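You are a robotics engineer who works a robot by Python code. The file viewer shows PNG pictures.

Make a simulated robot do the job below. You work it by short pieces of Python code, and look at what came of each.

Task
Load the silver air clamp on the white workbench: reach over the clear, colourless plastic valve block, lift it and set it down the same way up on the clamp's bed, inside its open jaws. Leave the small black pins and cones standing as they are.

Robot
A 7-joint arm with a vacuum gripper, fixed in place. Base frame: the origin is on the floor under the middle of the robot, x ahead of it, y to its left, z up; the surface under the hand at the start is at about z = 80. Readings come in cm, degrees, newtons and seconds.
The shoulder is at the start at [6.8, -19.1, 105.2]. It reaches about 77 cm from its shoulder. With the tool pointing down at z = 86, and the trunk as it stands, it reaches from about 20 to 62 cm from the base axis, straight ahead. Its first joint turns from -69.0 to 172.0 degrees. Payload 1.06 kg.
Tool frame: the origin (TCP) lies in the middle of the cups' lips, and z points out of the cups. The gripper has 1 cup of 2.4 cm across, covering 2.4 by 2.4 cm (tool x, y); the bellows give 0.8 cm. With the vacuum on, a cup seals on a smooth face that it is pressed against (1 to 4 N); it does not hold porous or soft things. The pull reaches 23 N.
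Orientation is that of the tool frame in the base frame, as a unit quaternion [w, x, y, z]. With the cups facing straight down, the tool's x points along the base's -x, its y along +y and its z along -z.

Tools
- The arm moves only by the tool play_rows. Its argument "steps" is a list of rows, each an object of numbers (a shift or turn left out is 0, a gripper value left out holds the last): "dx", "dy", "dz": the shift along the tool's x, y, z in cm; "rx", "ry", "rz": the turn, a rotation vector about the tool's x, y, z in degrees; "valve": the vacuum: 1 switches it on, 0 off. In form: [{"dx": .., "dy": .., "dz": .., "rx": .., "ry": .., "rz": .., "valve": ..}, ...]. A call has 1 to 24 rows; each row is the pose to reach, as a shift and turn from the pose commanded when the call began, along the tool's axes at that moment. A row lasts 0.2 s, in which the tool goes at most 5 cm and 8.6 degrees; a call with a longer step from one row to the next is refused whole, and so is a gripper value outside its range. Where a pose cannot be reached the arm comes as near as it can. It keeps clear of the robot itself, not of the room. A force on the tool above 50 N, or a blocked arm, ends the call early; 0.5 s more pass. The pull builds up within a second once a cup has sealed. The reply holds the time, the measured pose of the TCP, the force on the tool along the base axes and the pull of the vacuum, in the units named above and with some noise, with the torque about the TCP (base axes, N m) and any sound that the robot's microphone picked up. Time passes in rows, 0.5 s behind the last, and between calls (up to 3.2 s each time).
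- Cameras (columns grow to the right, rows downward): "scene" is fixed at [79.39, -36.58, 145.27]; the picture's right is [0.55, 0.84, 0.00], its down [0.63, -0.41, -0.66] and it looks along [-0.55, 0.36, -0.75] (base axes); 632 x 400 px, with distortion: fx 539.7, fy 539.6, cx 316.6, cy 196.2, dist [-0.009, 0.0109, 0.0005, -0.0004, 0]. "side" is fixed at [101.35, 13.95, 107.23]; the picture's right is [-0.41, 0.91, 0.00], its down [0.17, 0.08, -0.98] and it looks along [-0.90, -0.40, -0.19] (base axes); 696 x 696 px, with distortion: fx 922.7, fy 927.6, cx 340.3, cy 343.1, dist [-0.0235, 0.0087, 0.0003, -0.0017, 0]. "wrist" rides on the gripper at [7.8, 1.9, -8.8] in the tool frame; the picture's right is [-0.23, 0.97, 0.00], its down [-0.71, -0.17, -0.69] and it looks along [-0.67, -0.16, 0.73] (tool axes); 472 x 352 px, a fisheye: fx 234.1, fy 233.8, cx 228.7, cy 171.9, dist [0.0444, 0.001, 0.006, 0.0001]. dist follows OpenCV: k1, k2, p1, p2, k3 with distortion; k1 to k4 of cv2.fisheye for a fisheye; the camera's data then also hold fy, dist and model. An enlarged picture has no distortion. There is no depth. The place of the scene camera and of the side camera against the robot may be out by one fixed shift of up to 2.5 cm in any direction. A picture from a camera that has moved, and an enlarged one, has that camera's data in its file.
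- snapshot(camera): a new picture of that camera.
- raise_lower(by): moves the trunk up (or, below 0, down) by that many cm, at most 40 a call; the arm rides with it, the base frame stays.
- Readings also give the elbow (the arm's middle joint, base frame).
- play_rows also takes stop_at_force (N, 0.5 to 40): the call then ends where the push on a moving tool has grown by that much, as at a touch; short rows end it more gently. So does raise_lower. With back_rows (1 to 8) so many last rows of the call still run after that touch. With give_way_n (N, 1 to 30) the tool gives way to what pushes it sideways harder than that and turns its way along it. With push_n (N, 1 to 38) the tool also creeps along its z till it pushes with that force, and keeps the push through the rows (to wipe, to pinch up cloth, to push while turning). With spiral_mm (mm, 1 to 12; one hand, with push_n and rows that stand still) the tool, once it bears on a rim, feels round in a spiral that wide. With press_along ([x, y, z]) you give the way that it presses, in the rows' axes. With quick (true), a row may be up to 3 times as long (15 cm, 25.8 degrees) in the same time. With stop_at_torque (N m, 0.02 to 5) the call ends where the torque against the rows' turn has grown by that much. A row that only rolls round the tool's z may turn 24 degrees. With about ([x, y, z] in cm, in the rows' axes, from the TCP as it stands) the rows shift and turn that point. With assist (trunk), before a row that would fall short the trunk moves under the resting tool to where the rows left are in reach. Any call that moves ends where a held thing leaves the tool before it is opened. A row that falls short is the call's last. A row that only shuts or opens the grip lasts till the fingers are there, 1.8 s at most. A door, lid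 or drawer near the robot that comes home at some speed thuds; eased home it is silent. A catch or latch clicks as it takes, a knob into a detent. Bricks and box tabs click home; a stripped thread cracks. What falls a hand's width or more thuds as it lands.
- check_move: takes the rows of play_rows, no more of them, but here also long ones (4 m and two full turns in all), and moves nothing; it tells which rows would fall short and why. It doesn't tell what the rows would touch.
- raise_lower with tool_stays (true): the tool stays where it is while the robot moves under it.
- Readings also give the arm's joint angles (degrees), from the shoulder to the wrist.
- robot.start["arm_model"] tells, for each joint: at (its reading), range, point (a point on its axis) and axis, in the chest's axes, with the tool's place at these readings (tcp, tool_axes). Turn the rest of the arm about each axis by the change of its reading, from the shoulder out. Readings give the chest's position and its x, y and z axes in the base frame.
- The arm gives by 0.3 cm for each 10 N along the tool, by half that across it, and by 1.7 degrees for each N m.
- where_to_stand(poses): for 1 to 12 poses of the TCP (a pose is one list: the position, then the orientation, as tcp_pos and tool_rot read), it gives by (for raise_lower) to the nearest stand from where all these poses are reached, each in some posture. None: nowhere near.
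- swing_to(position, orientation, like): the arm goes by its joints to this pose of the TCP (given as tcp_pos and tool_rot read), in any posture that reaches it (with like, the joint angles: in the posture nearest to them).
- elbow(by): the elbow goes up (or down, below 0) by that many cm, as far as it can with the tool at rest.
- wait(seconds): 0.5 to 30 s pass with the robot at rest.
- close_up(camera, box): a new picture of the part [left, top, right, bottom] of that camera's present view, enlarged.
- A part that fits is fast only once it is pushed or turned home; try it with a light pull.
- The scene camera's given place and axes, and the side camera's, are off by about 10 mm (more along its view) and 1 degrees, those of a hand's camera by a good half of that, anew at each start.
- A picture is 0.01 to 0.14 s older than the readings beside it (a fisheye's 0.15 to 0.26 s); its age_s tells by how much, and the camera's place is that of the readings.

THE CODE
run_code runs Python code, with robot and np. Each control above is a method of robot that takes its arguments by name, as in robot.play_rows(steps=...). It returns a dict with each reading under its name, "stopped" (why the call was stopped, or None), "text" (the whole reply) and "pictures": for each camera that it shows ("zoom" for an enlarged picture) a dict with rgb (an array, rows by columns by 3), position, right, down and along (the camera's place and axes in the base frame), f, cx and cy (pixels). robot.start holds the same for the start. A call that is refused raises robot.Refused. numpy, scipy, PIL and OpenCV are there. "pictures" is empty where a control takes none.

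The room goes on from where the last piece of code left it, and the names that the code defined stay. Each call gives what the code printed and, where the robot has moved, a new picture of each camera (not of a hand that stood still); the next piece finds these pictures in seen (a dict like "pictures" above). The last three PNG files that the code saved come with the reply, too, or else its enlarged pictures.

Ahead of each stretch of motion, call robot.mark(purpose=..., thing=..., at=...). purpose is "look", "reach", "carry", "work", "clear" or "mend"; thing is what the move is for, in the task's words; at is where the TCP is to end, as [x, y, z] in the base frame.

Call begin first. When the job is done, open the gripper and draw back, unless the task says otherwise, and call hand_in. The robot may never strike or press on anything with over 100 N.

Request:
begin()

```text
The code runs in /workdir/runs/start0.
time: 0.0
tcp_pos: [33.78, -26.06, 107.58]
tool_rot: [0.0, 0.0, 1.0, 0.0]
wrist_force: [-0.7, 0.4, 0.6]
wrist_torque: [-0.01, 0.03, 0.01]
pull: 0.2
joint angles: [22.7, 124.5, 25.9, 109.1, -52.3, 92.7, -149.8]
elbow: [11.4, -43.43, 122.85]
trunk travel left (down, up): [-34.7, 14.5]
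chest position: [5.06, -0.04, 106.17]
chest axes: [[0.867, 0.0002, -0.4984], [-0.0002, 1.0, 0.0], [0.4984, 0.0001, 0.867]]
at 0 s; pictures: scene, wrist, side
```

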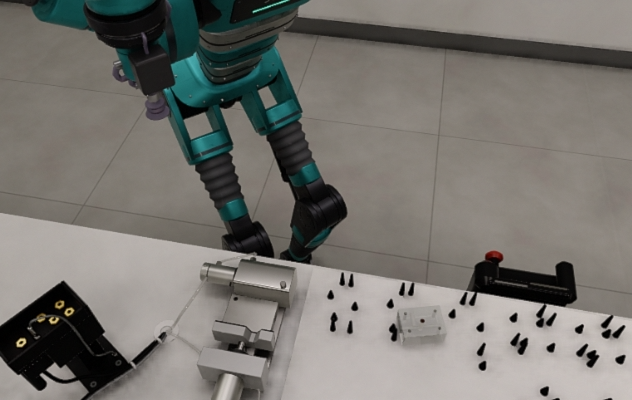

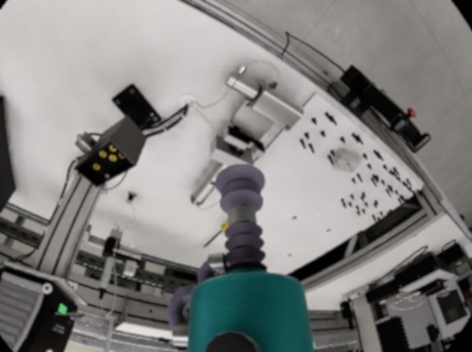

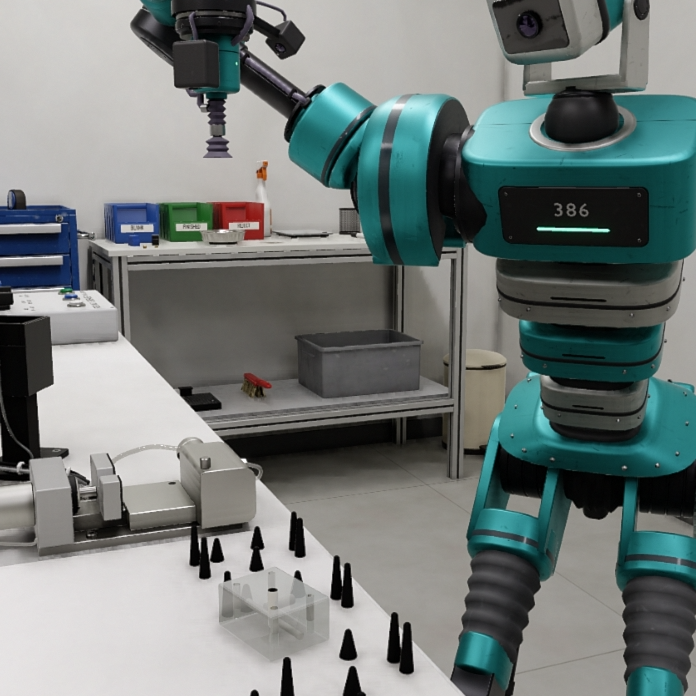

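```python
print(robot.start.keys())
print(robot.start['arm_model'])
for k,v in robot.start['pictures'].items():
    print(k,{a:b for a,b in v.items() if a!='rgb'})
from PIL import Image
Z={}
def zoom(name,cam,box):
    r=robot.close_up(camera=cam,box=box)
    p=r['pictures']['zoom']; Z[name]=p
    Image.fromarray(np.asarray(p['rgb']).astype('uint8')).save(name+'.png')
    print(name,p['rgb'].shape,{a:b for a,b in p.items() if a!='rgb'})
    return p
zoom('sc_block','scene',[380,285,465,365])
zoom('si_block','side',[205,545,345,675])
zoom('sc_clamp','scene',[170,240,330,400])
```

```text
dict_keys(['stopped', 'text', 'time', 'tcp_pos', 'tool_rot', 'wrist_force', 'wrist_torque', 'pull', 'joint angles', 'elbow', 'trunk travel left (down, up)', 'chest position', 'chest axes', 'pictures', 'arm_model'])
{'at': [22.69, 124.52, 25.88, 109.07, -52.28, 92.68, -149.76], 'range': [[-66.0, 170.0], [-23.0, 147.0], [-147.0, 147.0], [2.0, 144.0], [-164.0, 164.0], [-115.0, 115.0], [-172.0, 172.0]], 'point': [[2.0, -12.44, 0.0], [2.0, -19.14, 0.0], [0.02, -26.6, 4.73], [-2.61, -43.28, 17.72], [3.91, -40.8, 23.97], [15.04, -26.15, 31.39], [17.78, -26.15, 26.63]], 'axis': [[0.0, -1.0, 0.0], [-0.9226, 0.0, -0.3857], [-0.2186, -0.8239, 0.5229], [-0.6886, 0.5099, 0.5155], [0.7248, 0.503, 0.4708], [-0.4365, 0.864, -0.251], [0.4985, 0.0001, -0.8669]], 'slides': [False, False, False, False, False, False, False], 'tcp': [24.16, -26.15, 15.53], 'tool_axes': [[-0.8669, 0.0, -0.4985], [0.0, 1.0, 0.0001], [0.4985, 0.0001, -0.8669]]}
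scene {'position': array([ 79.39, -36.58, 145.27]), 'right': array([0.549 , 0.8358, 0.    ]), 'down': array([ 0.6277, -0.4123, -0.6603]), 'along': array([-0.5519,  0.3625, -0.751 ]), 'f': 539.7, 'cx': 316.6, 'cy': 196.2, 'fy': 539.6, 'dist': array([-0.009 ,  0.0109,  0.0005, -0.0004,  0.    ]), 'model': 'radial', 'age_s': 0.024}
wrist {'position': array([ 25.95, -24.43, 116.4 ]), 'right': array([0.2354, 0.9719, 0.0013]), 'down': array([ 0.7078, -0.1725,  0.685 ]), 'along': array([ 0.666 , -0.1604, -0.7285]), 'f': 234.1, 'cx': 228.7, 'cy': 171.9, 'fy': 233.8, 'dist': array([0.0444, 0.001 , 0.006 , 0.0001]), 'model': 'fisheye', 'age_s': 0.235}
side {'position': array([101.35,  13.95, 107.23]), 'right': array([-0.405 ,  0.9143,  0.    ]), 'down': array([ 0.1695,  0.0751, -0.9827]), 'along': array([-0.8985, -0.3979, -0.1854]), 'f': 922.7, 'cx': 340.3, 'cy': 343.1, 'fy': 927.6, 'dist': array([-0.0235,  0.0087,  0.0003, -0.0017,  0.    ]), 'model': 'radial', 'age_s': 0.019}
sc_block (396, 632, 3) {'position': array([ 79.39, -36.58, 145.27]), 'right': array([0.549 , 0.8358, 0.    ]), 'down': array([ 0.6277, -0.4123, -0.6603]), 'along': array([-0.5519,  0.3625, -0.751 ]), 'f': 2664.4, 'cx': -207.6, 'cy': -438.6, 'age_s': 0.024}
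si_block (696, 696, 3) {'position': array([101.35,  13.95, 107.23]), 'right': array([-0.405 ,  0.9143,  0.    ]), 'down': array([ 0.1695,  0.0751, -0.9827]), 'along': array([-0.8985, -0.3979, -0.1854]), 'f': 4576.0, 'cx': 671.6, 'cy': -971.3, 'age_s': 0.019}
sc_clamp (396, 632, 3) {'position': array([ 79.39, -36.58, 145.27]), 'right': array([0.549 , 0.8358, 0.    ]), 'down': array([ 0.6277, -0.4123, -0.6603]), 'along': array([-0.5519,  0.3625, -0.751 ]), 'f': 1334.2, 'cx': 480.6, 'cy': -108.5, 'age_s': 0.024}
at 0 s; pictures: sc_block.png, si_block.png, sc_clamp.png
```

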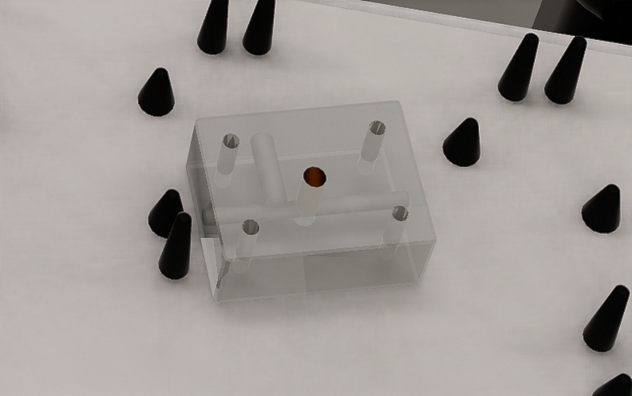

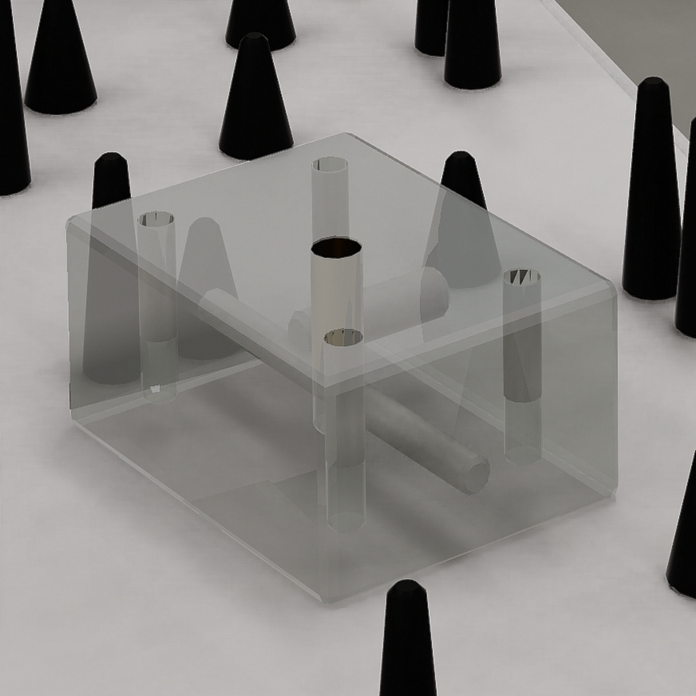

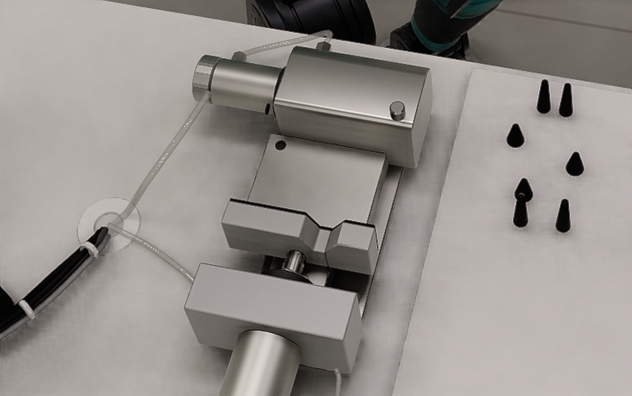

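```python
zoom('si_clamp','side',[20,400,280,600])
zoom('sc_clamp2','scene',[200,275,310,355])
zoom('wr_clamp','wrist',[190,60,320,200])
```

```text
si_clamp (696, 696, 3) {'position': array([101.35,  13.95, 107.23]), 'right': array([-0.405 ,  0.9143,  0.    ]), 'down': array([ 0.1695,  0.0751, -0.9827]), 'along': array([-0.8985, -0.3979, -0.1854]), 'f': 2463.2, 'cx': 856.6, 'cy': -69.6, 'age_s': 0.019}
sc_clamp2 (396, 632, 3) {'position': array([ 79.39, -36.58, 145.27]), 'right': array([0.549 , 0.8358, 0.    ]), 'down': array([ 0.6277, -0.4123, -0.6603]), 'along': array([-0.5519,  0.3625, -0.751 ]), 'f': 2669.9, 'cx': 620.6, 'cy': -390.2, 'age_s': 0.024}
wr_clamp (472, 472, 3) {'position': array([ 25.95, -24.43, 116.4 ]), 'right': array([0.2354, 0.9719, 0.0013]), 'down': array([ 0.7078, -0.1725,  0.685 ]), 'along': array([ 0.666 , -0.1604, -0.7285]), 'f': 709.6, 'cx': 143.5, 'cy': 382.1, 'age_s': 0.235}
at 0 s; pictures: si_clamp.png, sc_clamp2.png, wr_clamp.png
```

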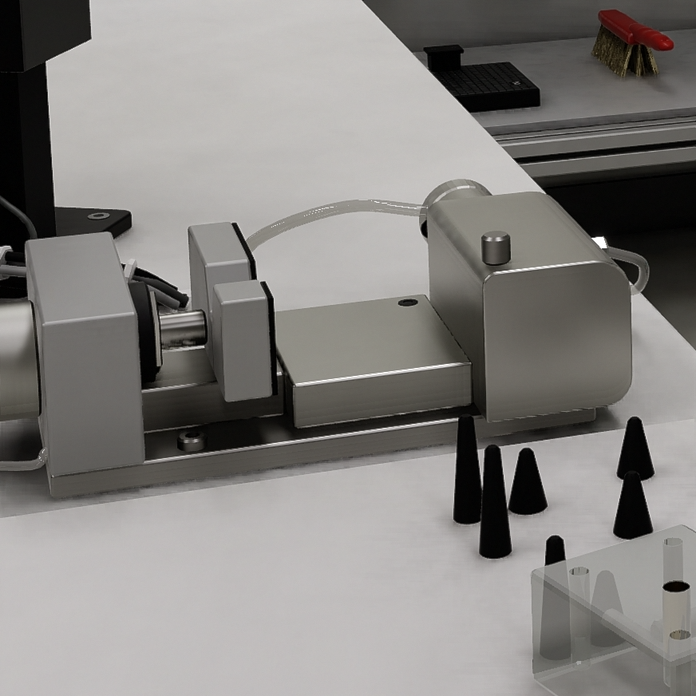

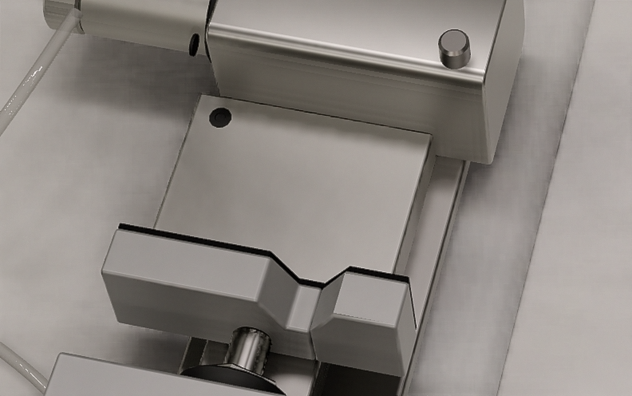

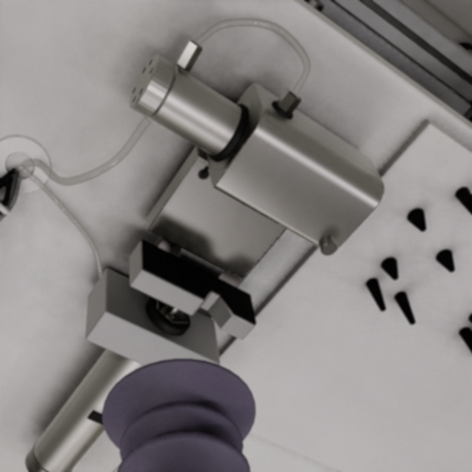

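```python
zoom('sc_cup','scene',[120,70,200,135])
zoom('si_cup','side',[165,70,275,180])
zoom('wr_block','wrist',[300,115,390,205])
def proj(p,X):
    d=np.asarray(X,float)-p['position']
    z=d@p['along']
    return np.stack([p['cx']+p['f']*(d@p['right'])/z,p['cy']+p.get('fy',p['f'])*(d@p['down'])/z],-1)
for n in ['sc_cup','si_cup']: print(proj(Z[n],robot.start['tcp_pos']))
print(proj(Z['wr_clamp'],robot.start['tcp_pos']))
```

```text
sc_cup (396, 632, 3) {'position': array([ 79.39, -36.58, 145.27]), 'right': array([0.549 , 0.8358, 0.    ]), 'down': array([ 0.6277, -0.4123, -0.6603]), 'along': array([-0.5519,  0.3625, -0.751 ]), 'f': 3276.1, 'cx': 1267.0, 'cy': 767.2, 'age_s': 0.024}
si_cup (696, 696, 3) {'position': array([101.35,  13.95, 107.23]), 'right': array([-0.405 ,  0.9143,  0.    ]), 'down': array([ 0.1695,  0.0751, -0.9827]), 'along': array([-0.8985, -0.3979, -0.1854]), 'f': 5826.3, 'cx': 1108.2, 'cy': 1720.4, 'age_s': 0.019}
wr_block (472, 472, 3) {'position': array([ 25.95, -24.43, 116.4 ]), 'right': array([0.2354, 0.9719, 0.0013]), 'down': array([ 0.7078, -0.1725,  0.685 ]), 'along': array([ 0.666 , -0.1604, -0.7285]), 'f': 937.0, 'cx': -293.6, 'cy': 293.5, 'age_s': 0.235}
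[337.92152969 305.1511701 ]
[406.96777027 594.06501189]
[158.25763367 369.07546519]
at 0 s; pictures: sc_cup.png, si_cup.png, wr_block.png
```

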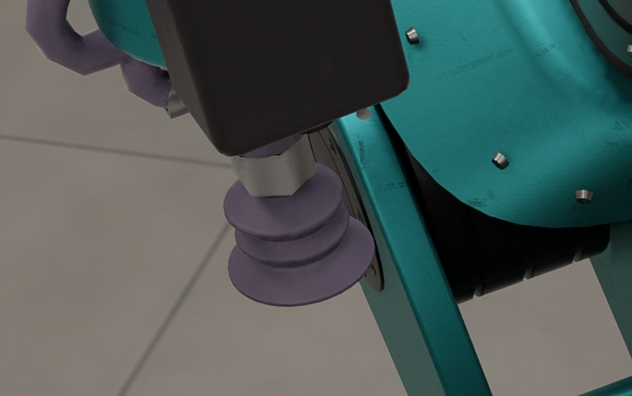

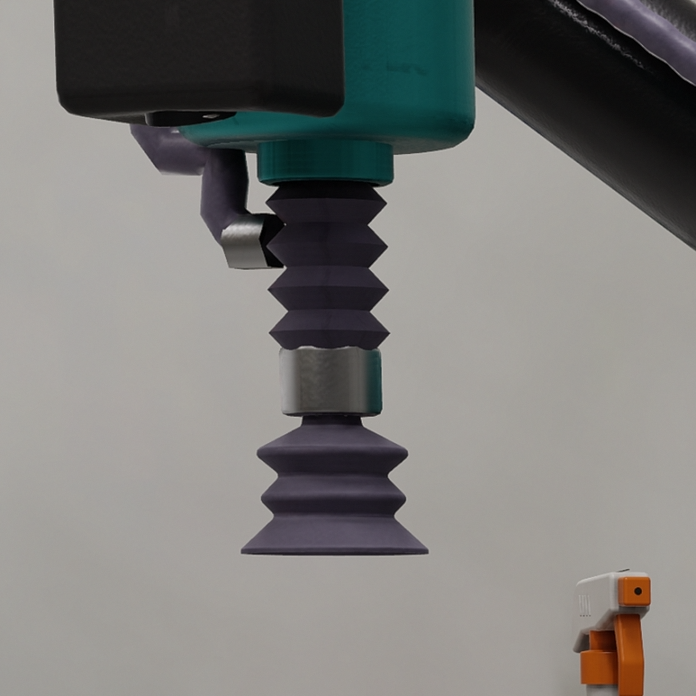

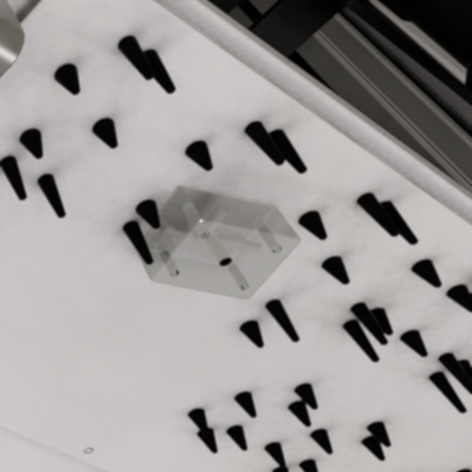

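```python
def ray(p,uv):
    d=p['along']+p['right']*(uv[0]-p['cx'])/p['f']+p['down']*(uv[1]-p['cy'])/p.get('fy',p['f'])
    return p['position'],d/np.linalg.norm(d)
def tri(rs):
    A=np.zeros((3,3));b=np.zeros(3)
    for o,d in rs:
        M=np.eye(3)-np.outer(d,d);A+=M;b+=M@o
    X=np.linalg.solve(A,b)
    return X,[round(float(np.linalg.norm(np.cross(X-o,d))),2) for o,d in rs]
for n,a,b in [('A',(196,119),(345,131)),('B',(399,100),(617,286)),('C',(437,239),(325,385)),('D',(223,260),(68,220)),('hA',(231,141),(330,164)),('hB',(377,128),(521,276)),('hC',(400,213),(343,337)),('hD',(250,227),(156,218)),('h0',(315,177),(336,247))]:
    X,e=tri([ray(Z['sc_block'],a),ray(Z['si_block'],b)]);print(n,X.round(2),e)
zoom('sc_pins','scene',[315,262,425,345])
zoom('si_pins','side',[180,495,320,605])
zoom('si_pins2','side',[270,545,425,696])
```

```text
A [56.8  -9.58 84.88] [0.42, 0.42]
B [59.25 -4.96 84.96] [0.43, 0.43]
C [62.66 -6.74 84.99] [0.38, 0.38]
D [ 60.13 -11.38  84.8 ] [0.35, 0.35]
hA [57.79 -9.25 84.94] [0.41, 0.41]
hB [59.56 -5.97 85.  ] [0.42, 0.42]
hC [61.65 -7.05 85.01] [0.4, 0.4]
hD [ 59.88 -10.35  84.94] [0.38, 0.38]
h0 [59.73 -8.15 84.97] [0.4, 0.4]
sc_pins (396, 632, 3) {'position': array([ 79.39, -36.58, 145.27]), 'right': array([0.549 , 0.8358, 0.    ]), 'down': array([ 0.6277, -0.4123, -0.6603]), 'along': array([-0.5519,  0.3625, -0.751 ]), 'f': 2571.0, 'cx': 61.2, 'cy': -313.5, 'age_s': 0.024}
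si_pins (696, 696, 3) {'position': array([101.35,  13.95, 107.23]), 'right': array([-0.405 ,  0.9143,  0.    ]), 'down': array([ 0.1695,  0.0751, -0.9827]), 'along': array([-0.8985, -0.3979, -0.1854]), 'f': 4581.5, 'cx': 796.3, 'cy': -675.3, 'age_s': 0.019}
si_pins2 (696, 696, 3) {'position': array([101.35,  13.95, 107.23]), 'right': array([-0.405 ,  0.9143,  0.    ]), 'down': array([ 0.1695,  0.0751, -0.9827]), 'along': array([-0.8985, -0.3979, -0.1854]), 'f': 4128.3, 'cx': 314.4, 'cy': -889.7, 'age_s': 0.019}
at 0 s; pictures: sc_pins.png, si_pins.png, si_pins2.png
```

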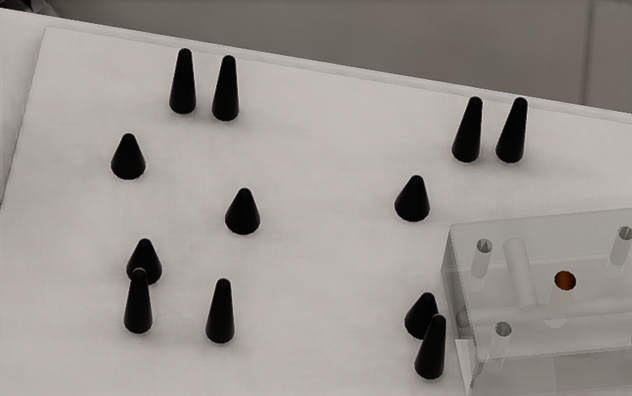

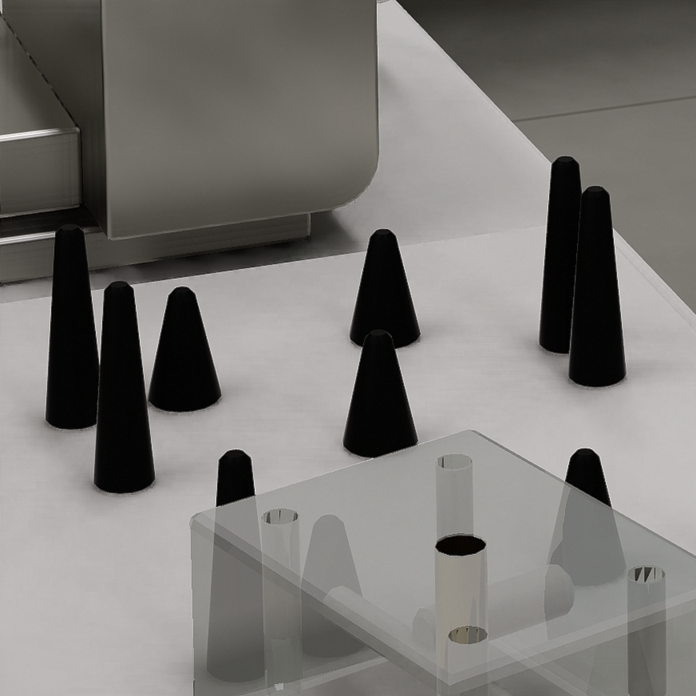

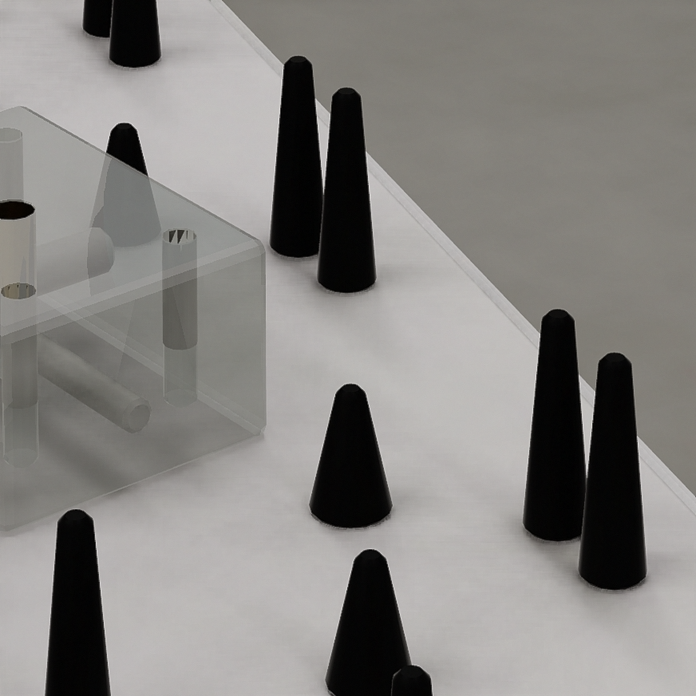

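```python
zoom('wr_cup','wrist',[200,145,280,225])
zoom('si_jaw','side',[80,440,200,560])
zoom('wr_bed','wrist',[215,85,305,175])
```

```text
wr_cup (472, 472, 3) {'position': array([ 25.95, -24.43, 116.4 ]), 'right': array([0.2354, 0.9719, 0.0013]), 'down': array([ 0.7078, -0.1725,  0.685 ]), 'along': array([ 0.666 , -0.1604, -0.7285]), 'f': 1343.2, 'cx': 168.4, 'cy': 157.3, 'age_s': 0.235}
si_jaw (696, 696, 3) {'position': array([101.35,  13.95, 107.23]), 'right': array([-0.405 ,  0.9143,  0.    ]), 'down': array([ 0.1695,  0.0751, -0.9827]), 'along': array([-0.8985, -0.3979, -0.1854]), 'f': 5335.0, 'cx': 1506.8, 'cy': -555.6, 'age_s': 0.019}
wr_bed (472, 472, 3) {'position': array([ 25.95, -24.43, 116.4 ]), 'right': array([0.2354, 0.9719, 0.0013]), 'down': array([ 0.7078, -0.1725,  0.685 ]), 'along': array([ 0.666 , -0.1604, -0.7285]), 'f': 1140.0, 'cx': 70.6, 'cy': 456.1, 'age_s': 0.235}
at 0 s; pictures: wr_cup.png, si_jaw.png, wr_bed.png
```

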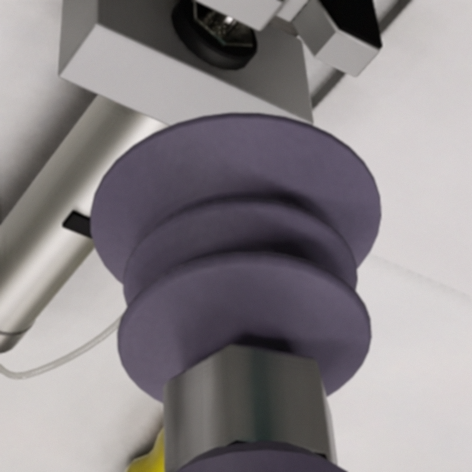

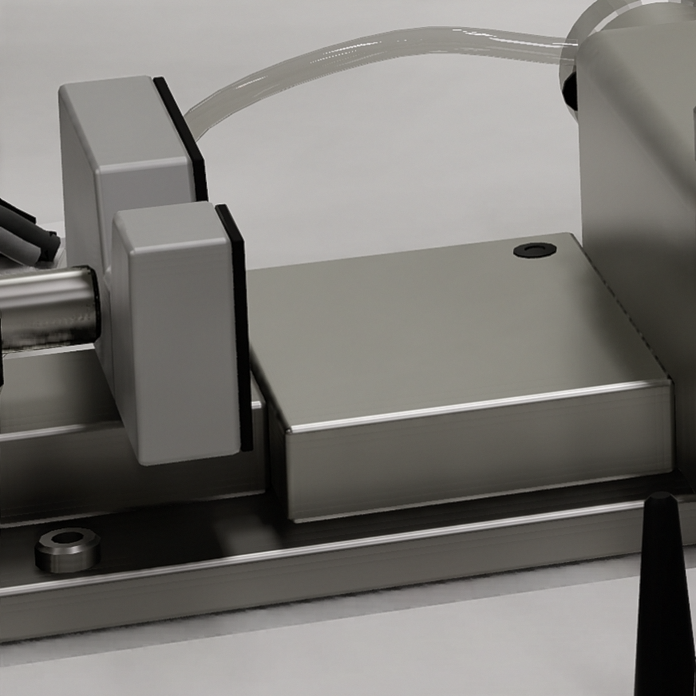

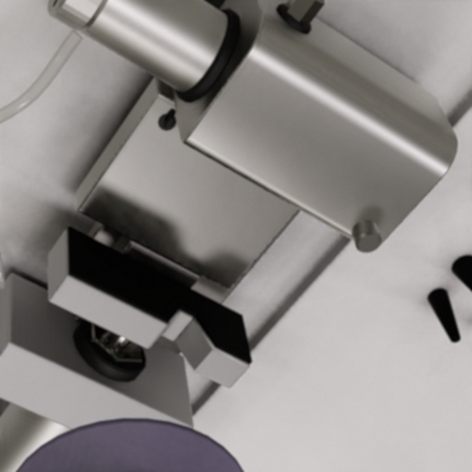

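```python
import cv2
from scipy.spatial.transform import Rotation as Rot
from scipy.optimize import least_squares
from scipy.ndimage import map_coordinates, gaussian_filter
def Rq(q): return Rot.from_quat([q[1],q[2],q[3],q[0]]).as_matrix()
def qR(R):
    q=Rot.from_matrix(R).as_quat(); return [float(q[3]),float(q[0]),float(q[1]),float(q[2])]
POSE={n:(np.array(robot.start['tcp_pos']),Rq(robot.start['tool_rot'])) for n in Z}
def camof(n): return {'sc':0,'si':1,'wr':2}[n[:2]]
def edgepts(name,c,a,b,angs,rng=12,tilt=0):
    g=gaussian_filter(np.asarray(Z[name]['rgb'])[:,:,1].astype(float),0.8)
    out=[]
    ct,st=np.cos(np.radians(tilt)),np.sin(np.radians(tilt));Rm=np.array([[ct,-st],[st,ct]])
    for t in np.radians(angs):
        p=np.array(c)+Rm@[a*np.cos(t),b*np.sin(t)];n=Rm@[b*np.cos(t),a*np.sin(t)];n/=np.linalg.norm(n)
        s=np.arange(-rng,rng,0.25);P=p+s[:,None]*n
        v=map_coordinates(g,[P[:,1],P[:,0]],order=3);d=np.gradient(v);out.append(P[np.argmax(d)])
    return np.array(out)
CUP={}
CUP['wr_cup']=edgepts('wr_cup',(236,214),145,100,list(range(150,175,10))+list(range(200,385,10)))
CUP['sc_cup']=edgepts('sc_cup',(302,259),74,46,range(50,200,10),rng=7,tilt=-12)
for n in CUP:
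    im=np.asarray(Z[n]['rgb']).astype('uint8').copy()
    for p in CUP[n]: cv2.circle(im,tuple(int(round(x)) for x in p),1,(255,0,0),-1)
    Image.fromarray(im).save(n+'_e.png')
g=np.asarray(Z['si_cup']['rgb'])[:,:,1]
print(g[546:558,237:246]);print(g[546:558,424:433]);print(g[550:560,335])
```

```text
[[159 160 160 161 163 162 146 112  99]
 [159 160 162 164 164 142 115 105 102]
 [160 161 164 163 137 106  96  93  84]
 [160 160 167 153 100  73  73  68  62]
 [160 160 168 146  81  62  63  62  60]
 [161 160 168 141  80  65  64  62  62]
 [162 162 167 140  76  57  58  58  58]
 [160 161 166 148  98  81  82  80  77]
 [160 161 163 162 156 152 151 143 140]
 [162 161 160 163 166 168 170 168 167]
 [162 161 161 159 160 160 160 162 162]
 [161 160 161 161 162 161 162 160 161]]
[[104 137 162 162 159 158 158 158 158]
 [ 96 107 132 157 162 161 159 159 159]
 [ 85  88  96 128 160 163 159 159 159]
 [ 61  67  71  86 135 165 160 157 159]
 [ 50  52  56  60 110 164 163 158 158]
 [ 50  54  55  58 103 162 163 159 160]
 [ 44  48  50  50  99 161 163 158 159]
 [ 50  61  65  69 109 159 162 157 158]
 [114 130 134 142 154 161 160 157 158]
 [166 167 166 166 165 160 159 158 159]
 [162 161 160 160 158 159 159 160 158]
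 [158 158 159 158 158 159 160 160 159]]
[ 54  54  38  33  31  88 160 165 158 159]
at 0 s; pictures: wr_cup_e.png, sc_cup_e.png
```

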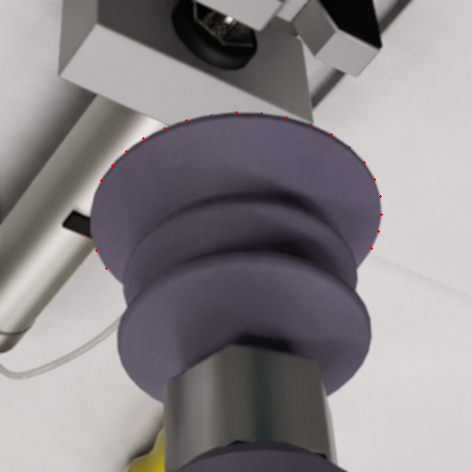

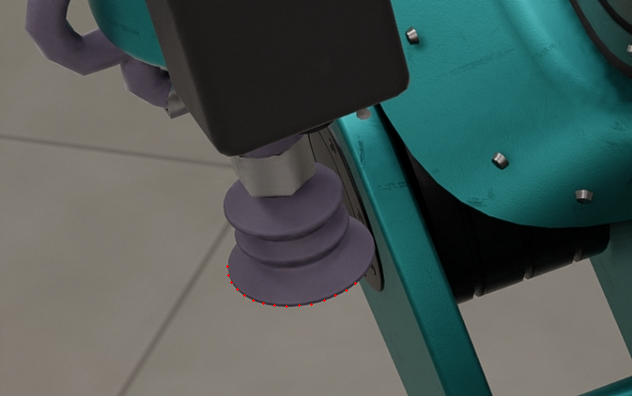

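```python
CUP['wr_cup']=np.delete(CUP['wr_cup'],2,0)
CUP['sc_cup']=np.vstack([CUP['sc_cup'],[[375,252],[371,234],[362,222]]])
OBS=[]
def add(n,d,s=2.0):
    for k,v in d.items(): OBS.append((n,k,np.array(v,float),s))
add('sc_pins',dict(P1=(185,52),P2=(229,59),P3=(128,137),P4=(245,191),P5=(145,242),P6=(139,272),P7=(223,282),P8=(475,100),P9=(521,101),P10=(416,179),P11=(427,296),P12=(438,319)))
add('si_pins',dict(P1=(565,158),P2=(596,188),P3=(382,231),P4=(378,332),P5=(181,289),P6=(69,226),P7=(119,283),P10=(583,450),P11=(328,517),P12=(234,452)))
add('si_pins2',dict(P8=(298,58),P9=(346,90),P13=(558,311),P14=(615,355),P15=(350,386),P16=(370,551),P17=(75,512)))
add('sc_block',dict(P13=(531,37),P14=(580,40),P15=(471,121),P16=(612,187),P17=(622,289),hA=(231,141),hB=(377,128),hC=(400,213),hD=(250,227),h0=(315,177)))
add('sc_block',dict(A=(195,119),B=(400,99),C=(438,239),D=(222,260)),3)
add('si_block',dict(hA=(330,164),hB=(521,276),hC=(343,337),hD=(156,218),h0=(336,247)))
add('si_block',dict(A=(345,130),B=(619,284),C=(325,381),D=(66,218)),4)
add('wr_block',dict(P1=(149,77),P2=(171,90),P3=(75,92),P4=(113,146),P5=(38,155),P6=(22,196),P7=(61,214),P8=(280,162),P9=(303,170),P10=(208,167),P11=(156,225),P12=(149,261),P13=(396,234),P14=(414,241),P15=(323,236),P16=(345,281),P17=(295,338),h0=(225,261)))
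add('sc_clamp2',dict(knob=(454,41),bh=(220,117),b1=(201,95),b2=(431,134),j1=(120,224),j2=(409,277)))
add('si_clamp',dict(knob=(495,235)))
add('si_jaw',dict(bh=(535,250),b1=(573,232),b2=(672,380),b3=(287,429),j1=(163,77),j2=(244,238)),3)
add('wr_bed',dict(knob=(368,241),bh=(167,122),b4=(80,210),j1=(69,274),j2=(252,362)),3)
SIDECUP=[('si_cup',240.5,428.0,553.5)]
def camp(n,c):
    p=dict(Z[n]);i=camof(n);dp=c[6*i:6*i+3];dr=np.radians(c[6*i+3:6*i+6])
    B=np.stack([p['right'],p['down'],p['along']],1)
    B2=B@Rot.from_rotvec(dr).as_matrix()
    p['position']=p['position']+B@dp+(c[18:21] if i<2 else 0)
    p['right'],p['down'],p['along']=B2.T
    return p
TALL=['P1','P2','P6','P7','P8','P9','P12','P13','P14','P17'];CONE=['P3','P4','P5','P10','P11','P15','P16']
GROUPS=[TALL,CONE,['hA','hB','hC','hD','h0','A','B','C','D'],['b1','b2','b3','b4','bh'],['j1','j2']]
EXTRA=[]
def fit(verbose=True):
    names=sorted({k for _,k,_,_ in OBS});idx={k:i for i,k in enumerate(names)}
    X0=[]
    for k in names:
        rs=[ray(Z[n],uv) for n,kk,uv,s in OBS if kk==k]
        if len(rs)>1:X0.append(tri(rs)[0])
        else:
            o,d=rs[0];X0.append(o+d*(83-o[2])/d[2])
    def res(x):
        c=x[:22];X=x[22:].reshape(-1,3);r=[]
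        cams={n:camp(n,c) for n in {o[0] for o in OBS}|set(CUP)|{s[0] for s in SIDECUP}}
        for n,k,uv,s in OBS:r+=list((proj(cams[n],X[idx[k]])-uv)/s)
        rad=1.2+c[21]
        for n,pts in CUP.items():
            t,R=POSE[n]
            for uv in pts:
                o,d=ray(cams[n],uv);o=R.T@(o-t);d=R.T@d;q=o+d*(-0.02-o[2])/d[2]
                r.append((np.hypot(q[0],q[1])-rad)/(0.02 if camof(n)==2 else 0.08))
        for n,l,rr,b in SIDECUP:
            t,R=POSE[n];a=np.linspace(0,2*np.pi,181)
            uv=proj(cams[n],t+(R@np.stack([rad*np.cos(a),rad*np.sin(a),0*a])).T)
            r+=[((uv[:,0].min()+uv[:,0].max())-l-rr)/2/3,(np.ptp(uv[:,0])-(rr-l))/1.5,(proj(cams[n],t)[1]-b)/3]
        for G in GROUPS:
            z=np.array([X[idx[k],2] for k in G if k in idx]);r+=list((z-z.mean())/0.03)
        for f in EXTRA: r+=list(f(c,{k:X[idx[k]] for k in names}))
        sg=np.array([.6,.6,1,.6,.6,.6]*2+[.35,.35,.5,.35,.35,.35]+[1.3]*3+[0.02])
        return np.array(r+list(c/sg))
    s=least_squares(res,np.r_[np.zeros(22),np.ravel(X0)],loss='soft_l1',f_scale=2)
    c=s.x[:22];X=s.x[22:].reshape(-1,3);sd=np.sqrt(np.diag(np.linalg.inv(s.jac.T@s.jac)))
    P={k:X[idx[k]] for k in names}
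    if verbose:
        print('cost',s.cost,len(s.fun));print(c[:18].reshape(3,6).round(2),c[18:].round(2))
        for k in names:print(k,P[k].round(2),sd[22+3*idx[k]:25+3*idx[k]].round(2))
        for i,(n,k,uv,sg) in enumerate(OBS):
            if np.hypot(*s.fun[2*i:2*i+2])>1.5:print('res',n,k,(s.fun[2*i:2*i+2]*sg).round(1))
    return c,P
C,P=fit()
```

```text
cost 16.218377824576194 273
[[ 0.08 -0.16  0.69 -0.67 -0.38  0.34]
 [-0.09  0.16  0.04  0.6   0.05  0.15]
 [-0.43 -0.81  0.65 -0.3   0.67  0.68]] [-0.65  0.69 -1.19  0.02]
A [56.06 -9.42 83.8 ] [0.29 0.24 0.28]
B [58.48 -4.78 83.81] [0.33 0.29 0.28]
C [61.83 -6.6  83.82] [0.36 0.28 0.28]
D [ 59.37 -11.22  83.79] [0.33 0.23 0.28]
P1 [ 48.01 -12.2   83.94] [0.2  0.19 0.28]
P10 [54.11 -8.9  82.8 ] [0.27 0.23 0.29]
P11 [ 56.97 -10.81  82.8 ] [0.3  0.23 0.29]
P12 [ 58.02 -11.42  83.92] [0.31 0.22 0.28]
P13 [59.01 -0.86 83.93] [0.34 0.32 0.28]
P14 [59.76  0.11 83.93] [0.35 0.34 0.28]
P15 [59.6  -3.21 82.8 ] [0.34 0.3  0.29]
P16 [62.92 -1.55 82.8 ] [0.38 0.33 0.29]
P17 [65.27 -3.89 83.92] [0.4  0.31 0.28]
P2 [ 48.84 -11.32  83.93] [0.21 0.2  0.28]
P3 [ 48.8  -14.6   82.81] [0.21 0.17 0.29]
P4 [ 51.9  -12.94  82.81] [0.24 0.19 0.29]
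P5 [ 51.66 -16.03  82.8 ] [0.23 0.17 0.29]
P6 [ 52.78 -17.    83.93] [0.24 0.16 0.28]
P7 [ 54.19 -15.36  83.93] [0.26 0.18 0.28]
P8 [53.56 -6.57 83.93] [0.27 0.26 0.28]
P9 [54.26 -5.57 83.93] [0.28 0.27 0.28]
b1 [ 41.99 -25.41  82.55] [0.14 0.09 0.3 ]
b2 [ 46.35 -21.01  82.55] [0.18 0.12 0.3 ]
b3 [ 49.77 -24.36  82.56] [0.23 0.16 0.3 ]
b4 [ 45.36 -28.66  82.56] [0.2  0.14 0.3 ]
bh [ 42.92 -25.35  82.57] [0.14 0.09 0.3 ]
h0 [58.94 -8.   83.82] [0.32 0.26 0.28]
hA [57.03 -9.09 83.81] [0.3  0.24 0.28]
hB [58.76 -5.82 83.81] [0.33 0.28 0.28]
hC [60.83 -6.91 83.81] [0.34 0.27 0.28]
hD [ 59.09 -10.2   83.82] [0.32 0.24 0.28]
j1 [ 45.78 -29.17  85.36] [0.16 0.1  0.27]
j2 [ 50.82 -24.07  85.36] [0.21 0.12 0.26]
knob [ 46.35 -20.1   86.25] [0.17 0.12 0.26]
at 0 s; pictures: none, as the robot has not moved
```

```python
R0=Rq([0,0,1,0])
def Ryaw(a): return Rot.from_euler('z',a,degrees=True).as_matrix()@R0
cmd=[np.array(robot.start['tcp_pos']),R0.copy()]
def rows(poses,valve=None,frm=None):
    t,R=frm or cmd;out=[]
    for p,Rn in poses:
        d=R.T@(np.asarray(p)-t);r=Rot.from_matrix(R.T@Rn).as_rotvec(degrees=True)
        row=dict(zip(['dx','dy','dz','rx','ry','rz'],[round(float(v),3) for v in [*d,*r]]))
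        if valve is not None:row['valve']=valve
        out.append(row)
    return out
for y in [17,25,40]:
    ps=[([58.94,-8,87.5],Ryaw(y)),([58.94,-8,83],Ryaw(y)),([58.94,-8,91],Ryaw(y)),([46,-25,91],Ryaw(y-17)),([46,-25,84.5],Ryaw(y-17))]
    print(y,robot.check_move(steps=rows(ps))['text'])
    print(robot.where_to_stand(poses=[list(p)+qR(R) for p,R in ps])['text'])
# block height, black stand
def onz(n,uv,z):
    o,d=ray(camp(n,C),uv);return o+d*(z-o[2])/d[2]
for k,uv in [('C',(327,604)),('B',(618,498)),('D',(69,421))]:
    print(k,tri([ray(camp('si_block',C),uv),(P[k],np.array([0,0,1.]))]))
zoom('sc_stand','scene',[0,270,180,400]);zoom('wr_stand','wrist',[60,70,190,200]);zoom('sc_hand','scene',[60,0,240,140])
```

```text
17 would fall short: row 1, 2, 3, 4 (row 1: joint 2 at its end (1 is at the shoulder); short by 10.1 cm and 4.0 degrees; another posture of the arm reaches the last pose; with assist the robot looks for a place from which the rows are in reach)
by: -10.0
25 would fall short: row 1, 2, 3, 4 (row 1: joint 2 at its end (1 is at the shoulder); short by 10.1 cm and 7.0 degrees; another posture of the arm reaches the last pose; with assist the robot looks for a place from which the rows are in reach)
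by: -10.0
40 would fall short: row 1, 2, 3, 4 (row 1: joint 2 at its end (1 is at the shoulder); short by 10.1 cm and 11.0 degrees; another posture of the arm reaches the last pose; with assist the robot looks for a place from which the rows are in reach)
by: -10.0
C (array([61.82758766, -6.60419311, 81.34253387]), [0.0, 0.0])
B (array([58.4783667 , -4.79059332, 81.29259132]), [0.01, 0.01])
D (array([ 59.37449116, -11.21710792,  81.30683923]), [0.0, 0.0])
sc_stand (396, 632, 3) {'position': array([ 79.39, -36.58, 145.27]), 'right': array([0.549 , 0.8358, 0.    ]), 'down': array([ 0.6277, -0.4123, -0.6603]), 'along': array([-0.5519,  0.3625, -0.751 ]), 'f': 1641.2, 'cx': 1001.4, 'cy': -224.4, 'age_s': 0.024}
wr_stand (472, 472, 3) {'position': array([ 25.95, -24.43, 116.4 ]), 'right': array([0.2354, 0.9719, 0.0013]), 'down': array([ 0.7078, -0.1725,  0.685 ]), 'along': array([ 0.666 , -0.1604, -0.7285]), 'f': 635.2, 'cx': 578.0, 'cy': 365.4, 'age_s': 0.235}
sc_hand (396, 632, 3) {'position': array([ 79.39, -36.58, 145.27]), 'right': array([0.549 , 0.8358, 0.    ]), 'down': array([ 0.6277, -0.4123, -0.6603]), 'along': array([-0.5519,  0.3625, -0.751 ]), 'f': 1520.7, 'cx': 785.8, 'cy': 554.1, 'age_s': 0.024}
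at 0 s; pictures: scene, wrist, side, sc_stand.png, wr_stand.png, sc_hand.png
```

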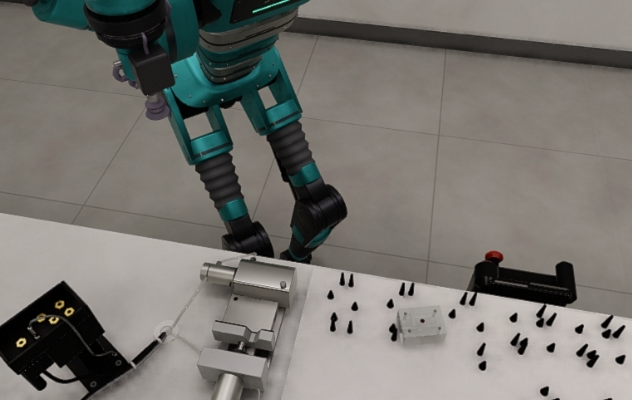

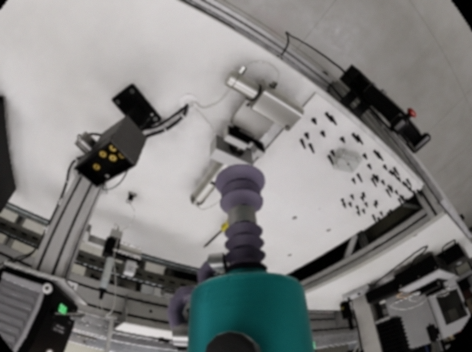

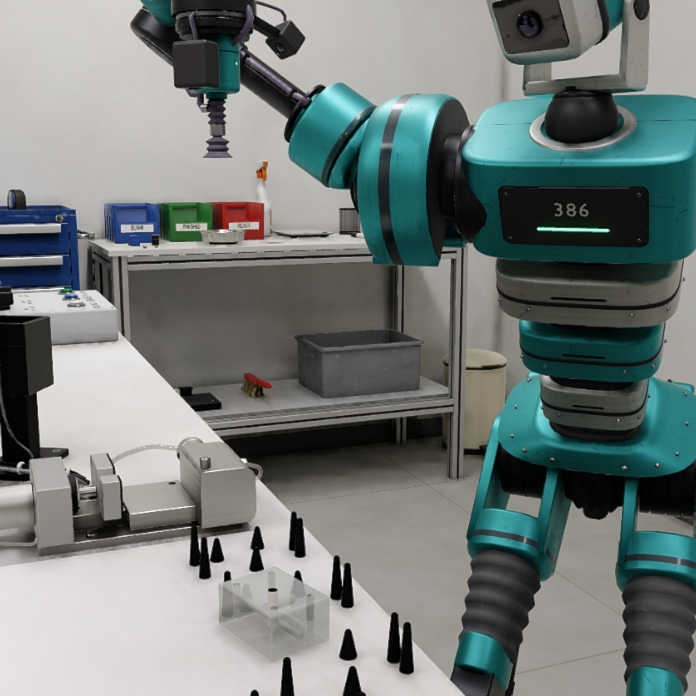

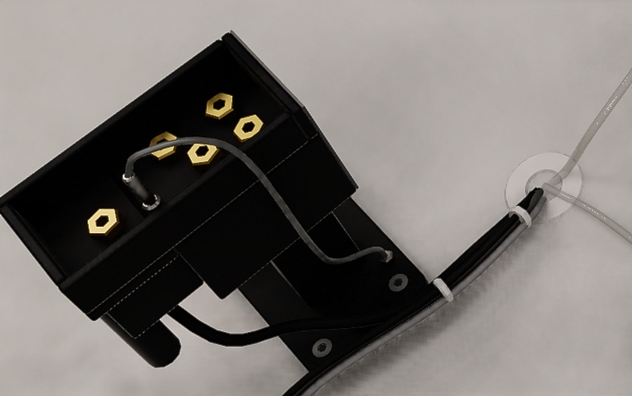

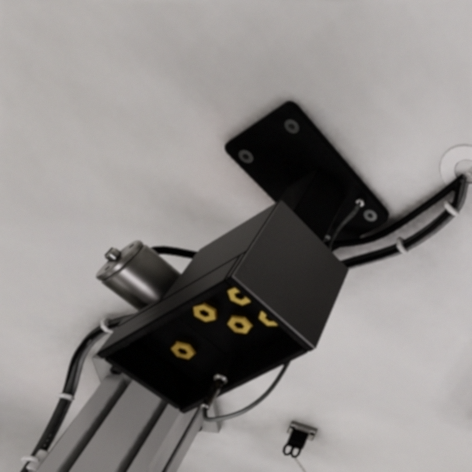

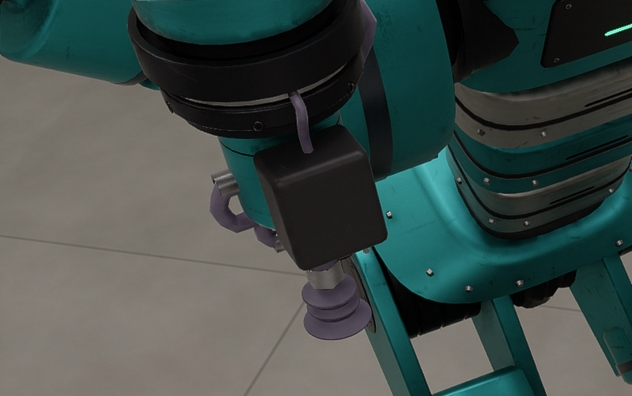

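```python
AM=robot.start['arm_model']
def fk(q,cp,ca):
    Rt=np.eye(3);tt=np.zeros(3);pts=[]
    for i in range(7):
        p=np.array(AM['point'][i]);a=np.array(AM['axis'][i]);a/=np.linalg.norm(a)
        pts.append(Rt@p+tt)
        Ri=Rot.from_rotvec(a*np.radians(q[i]-AM['at'][i])).as_matrix()
        tt=tt+Rt@(p-Ri@p);Rt=Rt@Ri
    Cm=np.array(ca).T
    return cp+Cm@(Rt@np.array(AM['tcp'])+tt),Cm@Rt@np.array(AM['tool_axes']).T,[cp+Cm@p for p in pts]
cp=np.array(robot.start['chest position']);ca=robot.start['chest axes']
t,R,pts=fk(AM['at'],cp,ca);print(t,R.round(2));print(np.round(pts,1))
print('upper',np.linalg.norm(pts[3]-pts[1]),'fore',np.linalg.norm(pts[5]-pts[3]))
print('stand',tri([ray(camp('sc_stand',C),(103,221)),ray(camp('wr_stand',C),(183,350))]),tri([ray(camp('sc_stand',C),(230,31)),ray(camp('wr_stand',C),(231,275))]),tri([ray(camp('sc_stand',C),(304,108)),ray(camp('wr_stand',C),(314,348))]))
for y in [-20,0,17]:
    for tgt in [[58.94,-8,87.5],[58.94,-8,83],[58.94,-8,91],[60,-7,91],[46,-25,91],[46,-25,84.5]]:
        print(y,tgt,robot.check_move(steps=rows([(tgt,Ryaw(y))]))['text'],robot.where_to_stand(poses=[tgt+qR(Ryaw(y))])['text'])
```

```text
[ 33.752102 -26.183615 107.593166] [[-1. -0.  0.]
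 [-0.  1.  0.]
 [-0.  0. -1.]]
[[  6.8 -12.5 105.2]
 [  6.8 -19.2 105.2]
 [  7.4 -26.6 110.3]
 [ 11.6 -43.3 122.8]
 [ 20.4 -40.8 125. ]
 [ 33.7 -26.2 125.9]
 [ 33.8 -26.2 120.4]]
upper 30.298951569059803 fore 28.140543758588123
stand (array([ 41.11640588, -47.55430599,  92.57517966]), [0.02, 0.02]) (array([ 37.14142781, -41.68541632,  93.92055888]), [0.0, 0.0]) (array([ 41.59092025, -40.48876998,  93.88908853]), [0.02, 0.02])
-20 [58.94, -8, 87.5] would fall short: row 1 (row 1: joint 2 at its end (1 is at the shoulder); short by 10.1 cm and 5.0 degrees; another posture of the arm reaches the last pose; with assist the robot looks for a place from which the rows are in reach) by: -10.0
-20 [58.94, -8, 83] would fall short: row 1 (row 1: joint 2 at its end (1 is at the shoulder); short by 10.5 cm and 5.0 degrees; another posture of the arm reaches the last pose; with assist the robot looks for a place from which the rows are in reach) by: -10.0
-20 [58.94, -8, 91] would fall short: row 1 (row 1: joint 2 at its end (1 is at the shoulder); short by 9.9 cm and 6.0 degrees; another posture of the arm reaches the last pose; with assist the robot looks for a place from which the rows are in reach) by: 0.0
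-20 [60, -7, 91] would fall short: row 1 (row 1: joint 2 at its end (1 is at the shoulder); short by 11.5 cm and 6.0 degrees; another posture of the arm reaches the last pose; with assist the robot looks for a place from which the rows are in reach) by: 0.0
-20 [46, -25, 91] every row is in reach by: 0.0
-20 [46, -25, 84.5] every row is in reach by: 0.0
0 [58.94, -8, 87.5] would fall short: row 1 (row 1: joint 2 at its end (1 is at the shoulder); short by 10.1 cm and 0.0 degrees; another posture of the arm reaches the last pose; with assist the robot looks for a place from which the rows are in reach) by: -10.0
0 [58.94, -8, 83] would fall short: row 1 (row 1: joint 2 at its end (1 is at the shoulder); short by 10.5 cm and 0.0 degrees; another posture of the arm reaches the last pose; with assist the robot looks for a place from which the rows are in reach) by: -10.0
0 [58.94, -8, 91] would fall short: row 1 (row 1: joint 2 at its end (1 is at the shoulder); short by 9.9 cm and 0.0 degrees; another posture of the arm reaches the last pose; with assist the robot looks for a place from which the rows are in reach) by: 0.0
0 [60, -7, 91] would fall short: row 1 (row 1: joint 2 at its end (1 is at the shoulder); short by 11.7 cm and 0.0 degrees; another posture of the arm reaches the last pose; with assist the robot looks for a place from which the rows are in reach) by: 0.0
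0 [46, -25, 91] every row is in reach by: 0.0
0 [46, -25, 84.5] every row is in reach by: 0.0
17 [58.94, -8, 87.5] would fall short: row 1 (row 1: joint 2 at its end (1 is at the shoulder); short by 10.1 cm and 4.0 degrees; another posture of the arm reaches the last pose; with assist the robot looks for a place from which the rows are in reach) by: -10.0
17 [58.94, -8, 83] would fall short: row 1 (row 1: joint 2 at its end (1 is at the shoulder); short by 10.5 cm and 4.0 degrees; another posture of the arm reaches the last pose; with assist the robot looks for a place from which the rows are in reach) by: -10.0
17 [58.94, -8, 91] would fall short: row 1 (row 1: joint 2 at its end (1 is at the shoulder); short by 9.9 cm and 5.0 degrees; another posture of the arm reaches the last pose; with assist the robot looks for a place from which the rows are in reach) by: 0.0
17 [60, -7, 91] would fall short: row 1 (row 1: joint 2 at its end (1 is at the shoulder); short by 11.5 cm and 6.0 degrees; another posture of the arm reaches the last pose; with assist the robot looks for a place from which the rows are in reach) by: 0.0
17 [46, -25, 91] every row is in reach by: 0.0
17 [46, -25, 84.5] every row is in reach by: 0.0
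at 0 s; pictures: scene, wrist, side
```

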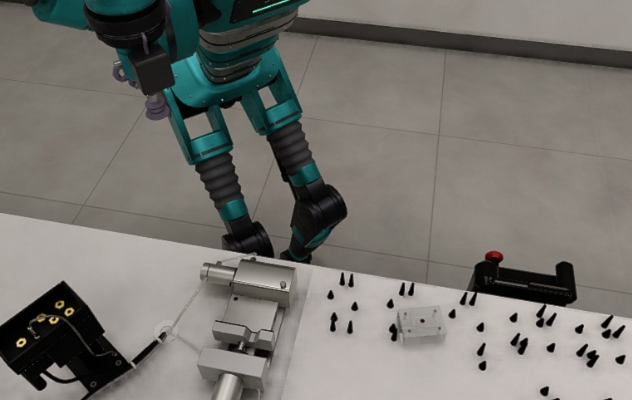

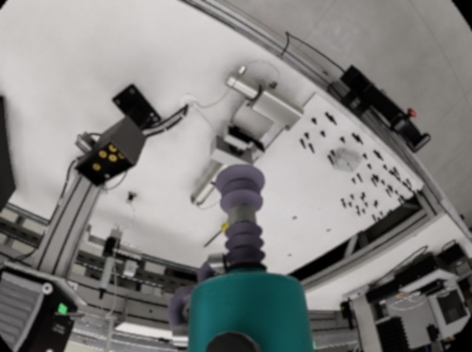

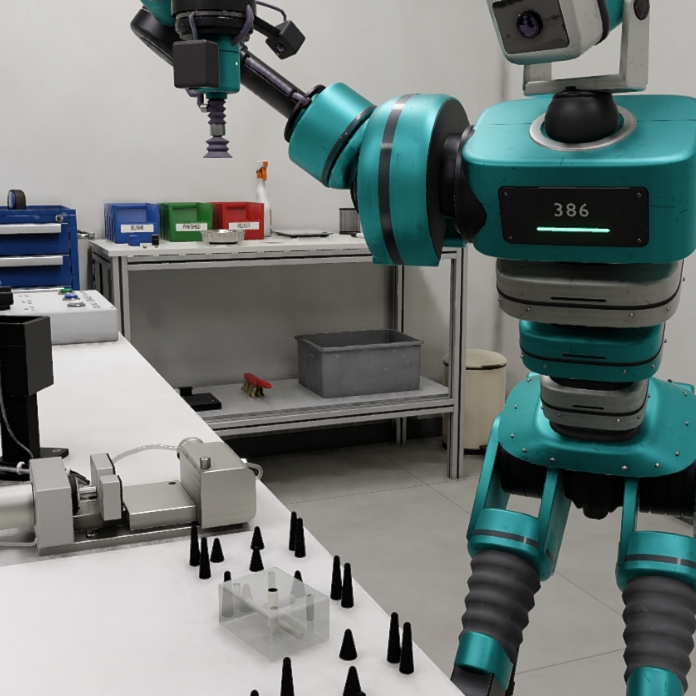

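```python
lo,hi=np.array(AM['range']).T
q0=np.array(AM['at'])
def ik(p,R,seed,w=0.0):
    def f(q):
        t,Rn,_=fk(q,cp,ca)
        return np.r_[t-p,Rot.from_matrix(R.T@Rn).as_rotvec()*30,w*(q-seed)]
    s=least_squares(f,np.clip(seed,lo+1,hi-1),bounds=(lo,hi),max_nfev=60)
    return s.x,np.linalg.norm(s.fun[:6])
def pathinfo(qa,qb,N=21):
    T=[];E=[];tl=[]
    for s in np.linspace(0,1,N):
        t,R,pts=fk(qa+(qb-qa)*s,cp,ca);T.append(t);E.append(pts[3]);tl.append(np.degrees(np.arccos(np.clip(-R[2,2],-1,1))))
    T=np.array(T);d=T[-1]-T[0];L=np.linalg.norm(d);d/=L
    s=np.clip((T-T[0])@d,0,L);dev=np.linalg.norm(T-T[0]-s[:,None]*d,axis=1)
    return T,np.array(E),dev.max(),max(tl)
rng=np.random.default_rng(0);sols=[]
for i in range(60):
    q,e=ik(np.array([58.94,-8,92]),Ryaw(17),rng.uniform(lo,hi))
    if e<0.05:
        T,E,dev,tl=pathinfo(q0,q);sols.append((dev,tl,q,E[-1],T[:,2].min()))
sols.sort(key=lambda s:s[0])
np.set_printoptions(suppress=True,linewidth=160)
for s in sols:print(round(s[0],1),round(s[1]),s[2].round(0),s[3].round(0),round(s[4],1))
```

```text
15.2 53 [ 141.   12. -132.   49.  -49.   78. -172.] [ 35. -23. 114.] 86.6
18.3 40 [ 127.   16.  -96.   46.  -82.   92. -167.] [ 36. -25. 109.] 87.3
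18.6 39 [ 126.   16.  -91.   46.  -86.   94. -167.] [ 36. -25. 108.] 87.4
18.8 38 [ 125.   16.  -89.   46.  -88.   95. -167.] [ 36. -25. 108.] 87.4
19.0 37 [ 124.   16.  -86.   46.  -91.   96. -167.] [ 37. -25. 107.] 87.4
19.2 36 [ 123.   16.  -83.   46.  -93.   97. -167.] [ 37. -25. 107.] 87.4
21.5 28 [ 112.   13.  -55.   47. -119.  108. -169.] [ 37. -23. 103.] 87.4
30.4 108 [ 137.   16. -109.   74.  110.  -82.   36.] [ 35. -25. 113.] 90.9
31.9 108 [131.  18. -98.  74. 101. -89.  38.] [ 36. -26. 110.] 91.2
33.2 108 [125.  19. -88.  75.  93. -95.  39.] [ 36. -26. 108.] 91.3
34.5 108 [ 118.   18.  -77.   75.   85. -102.   39.] [ 36. -26. 105.] 91.1
34.6 108 [ 117.   18.  -75.   75.   84. -103.   39.] [ 36. -26. 105.] 91.1
36.1 110 [ 109.   14.  -61.   74.   71. -112.   37.] [ 36. -24. 101.] 90.6
36.3 110 [ 108.   13.  -58.   74.   69. -113.   36.] [ 36. -24. 100.] 90.5
36.7 111 [ 106.   12.  -55.   73.   66. -115.   35.] [ 36. -23. 100.] 90.3
at 0 s; pictures: none, as the robot has not moved
```

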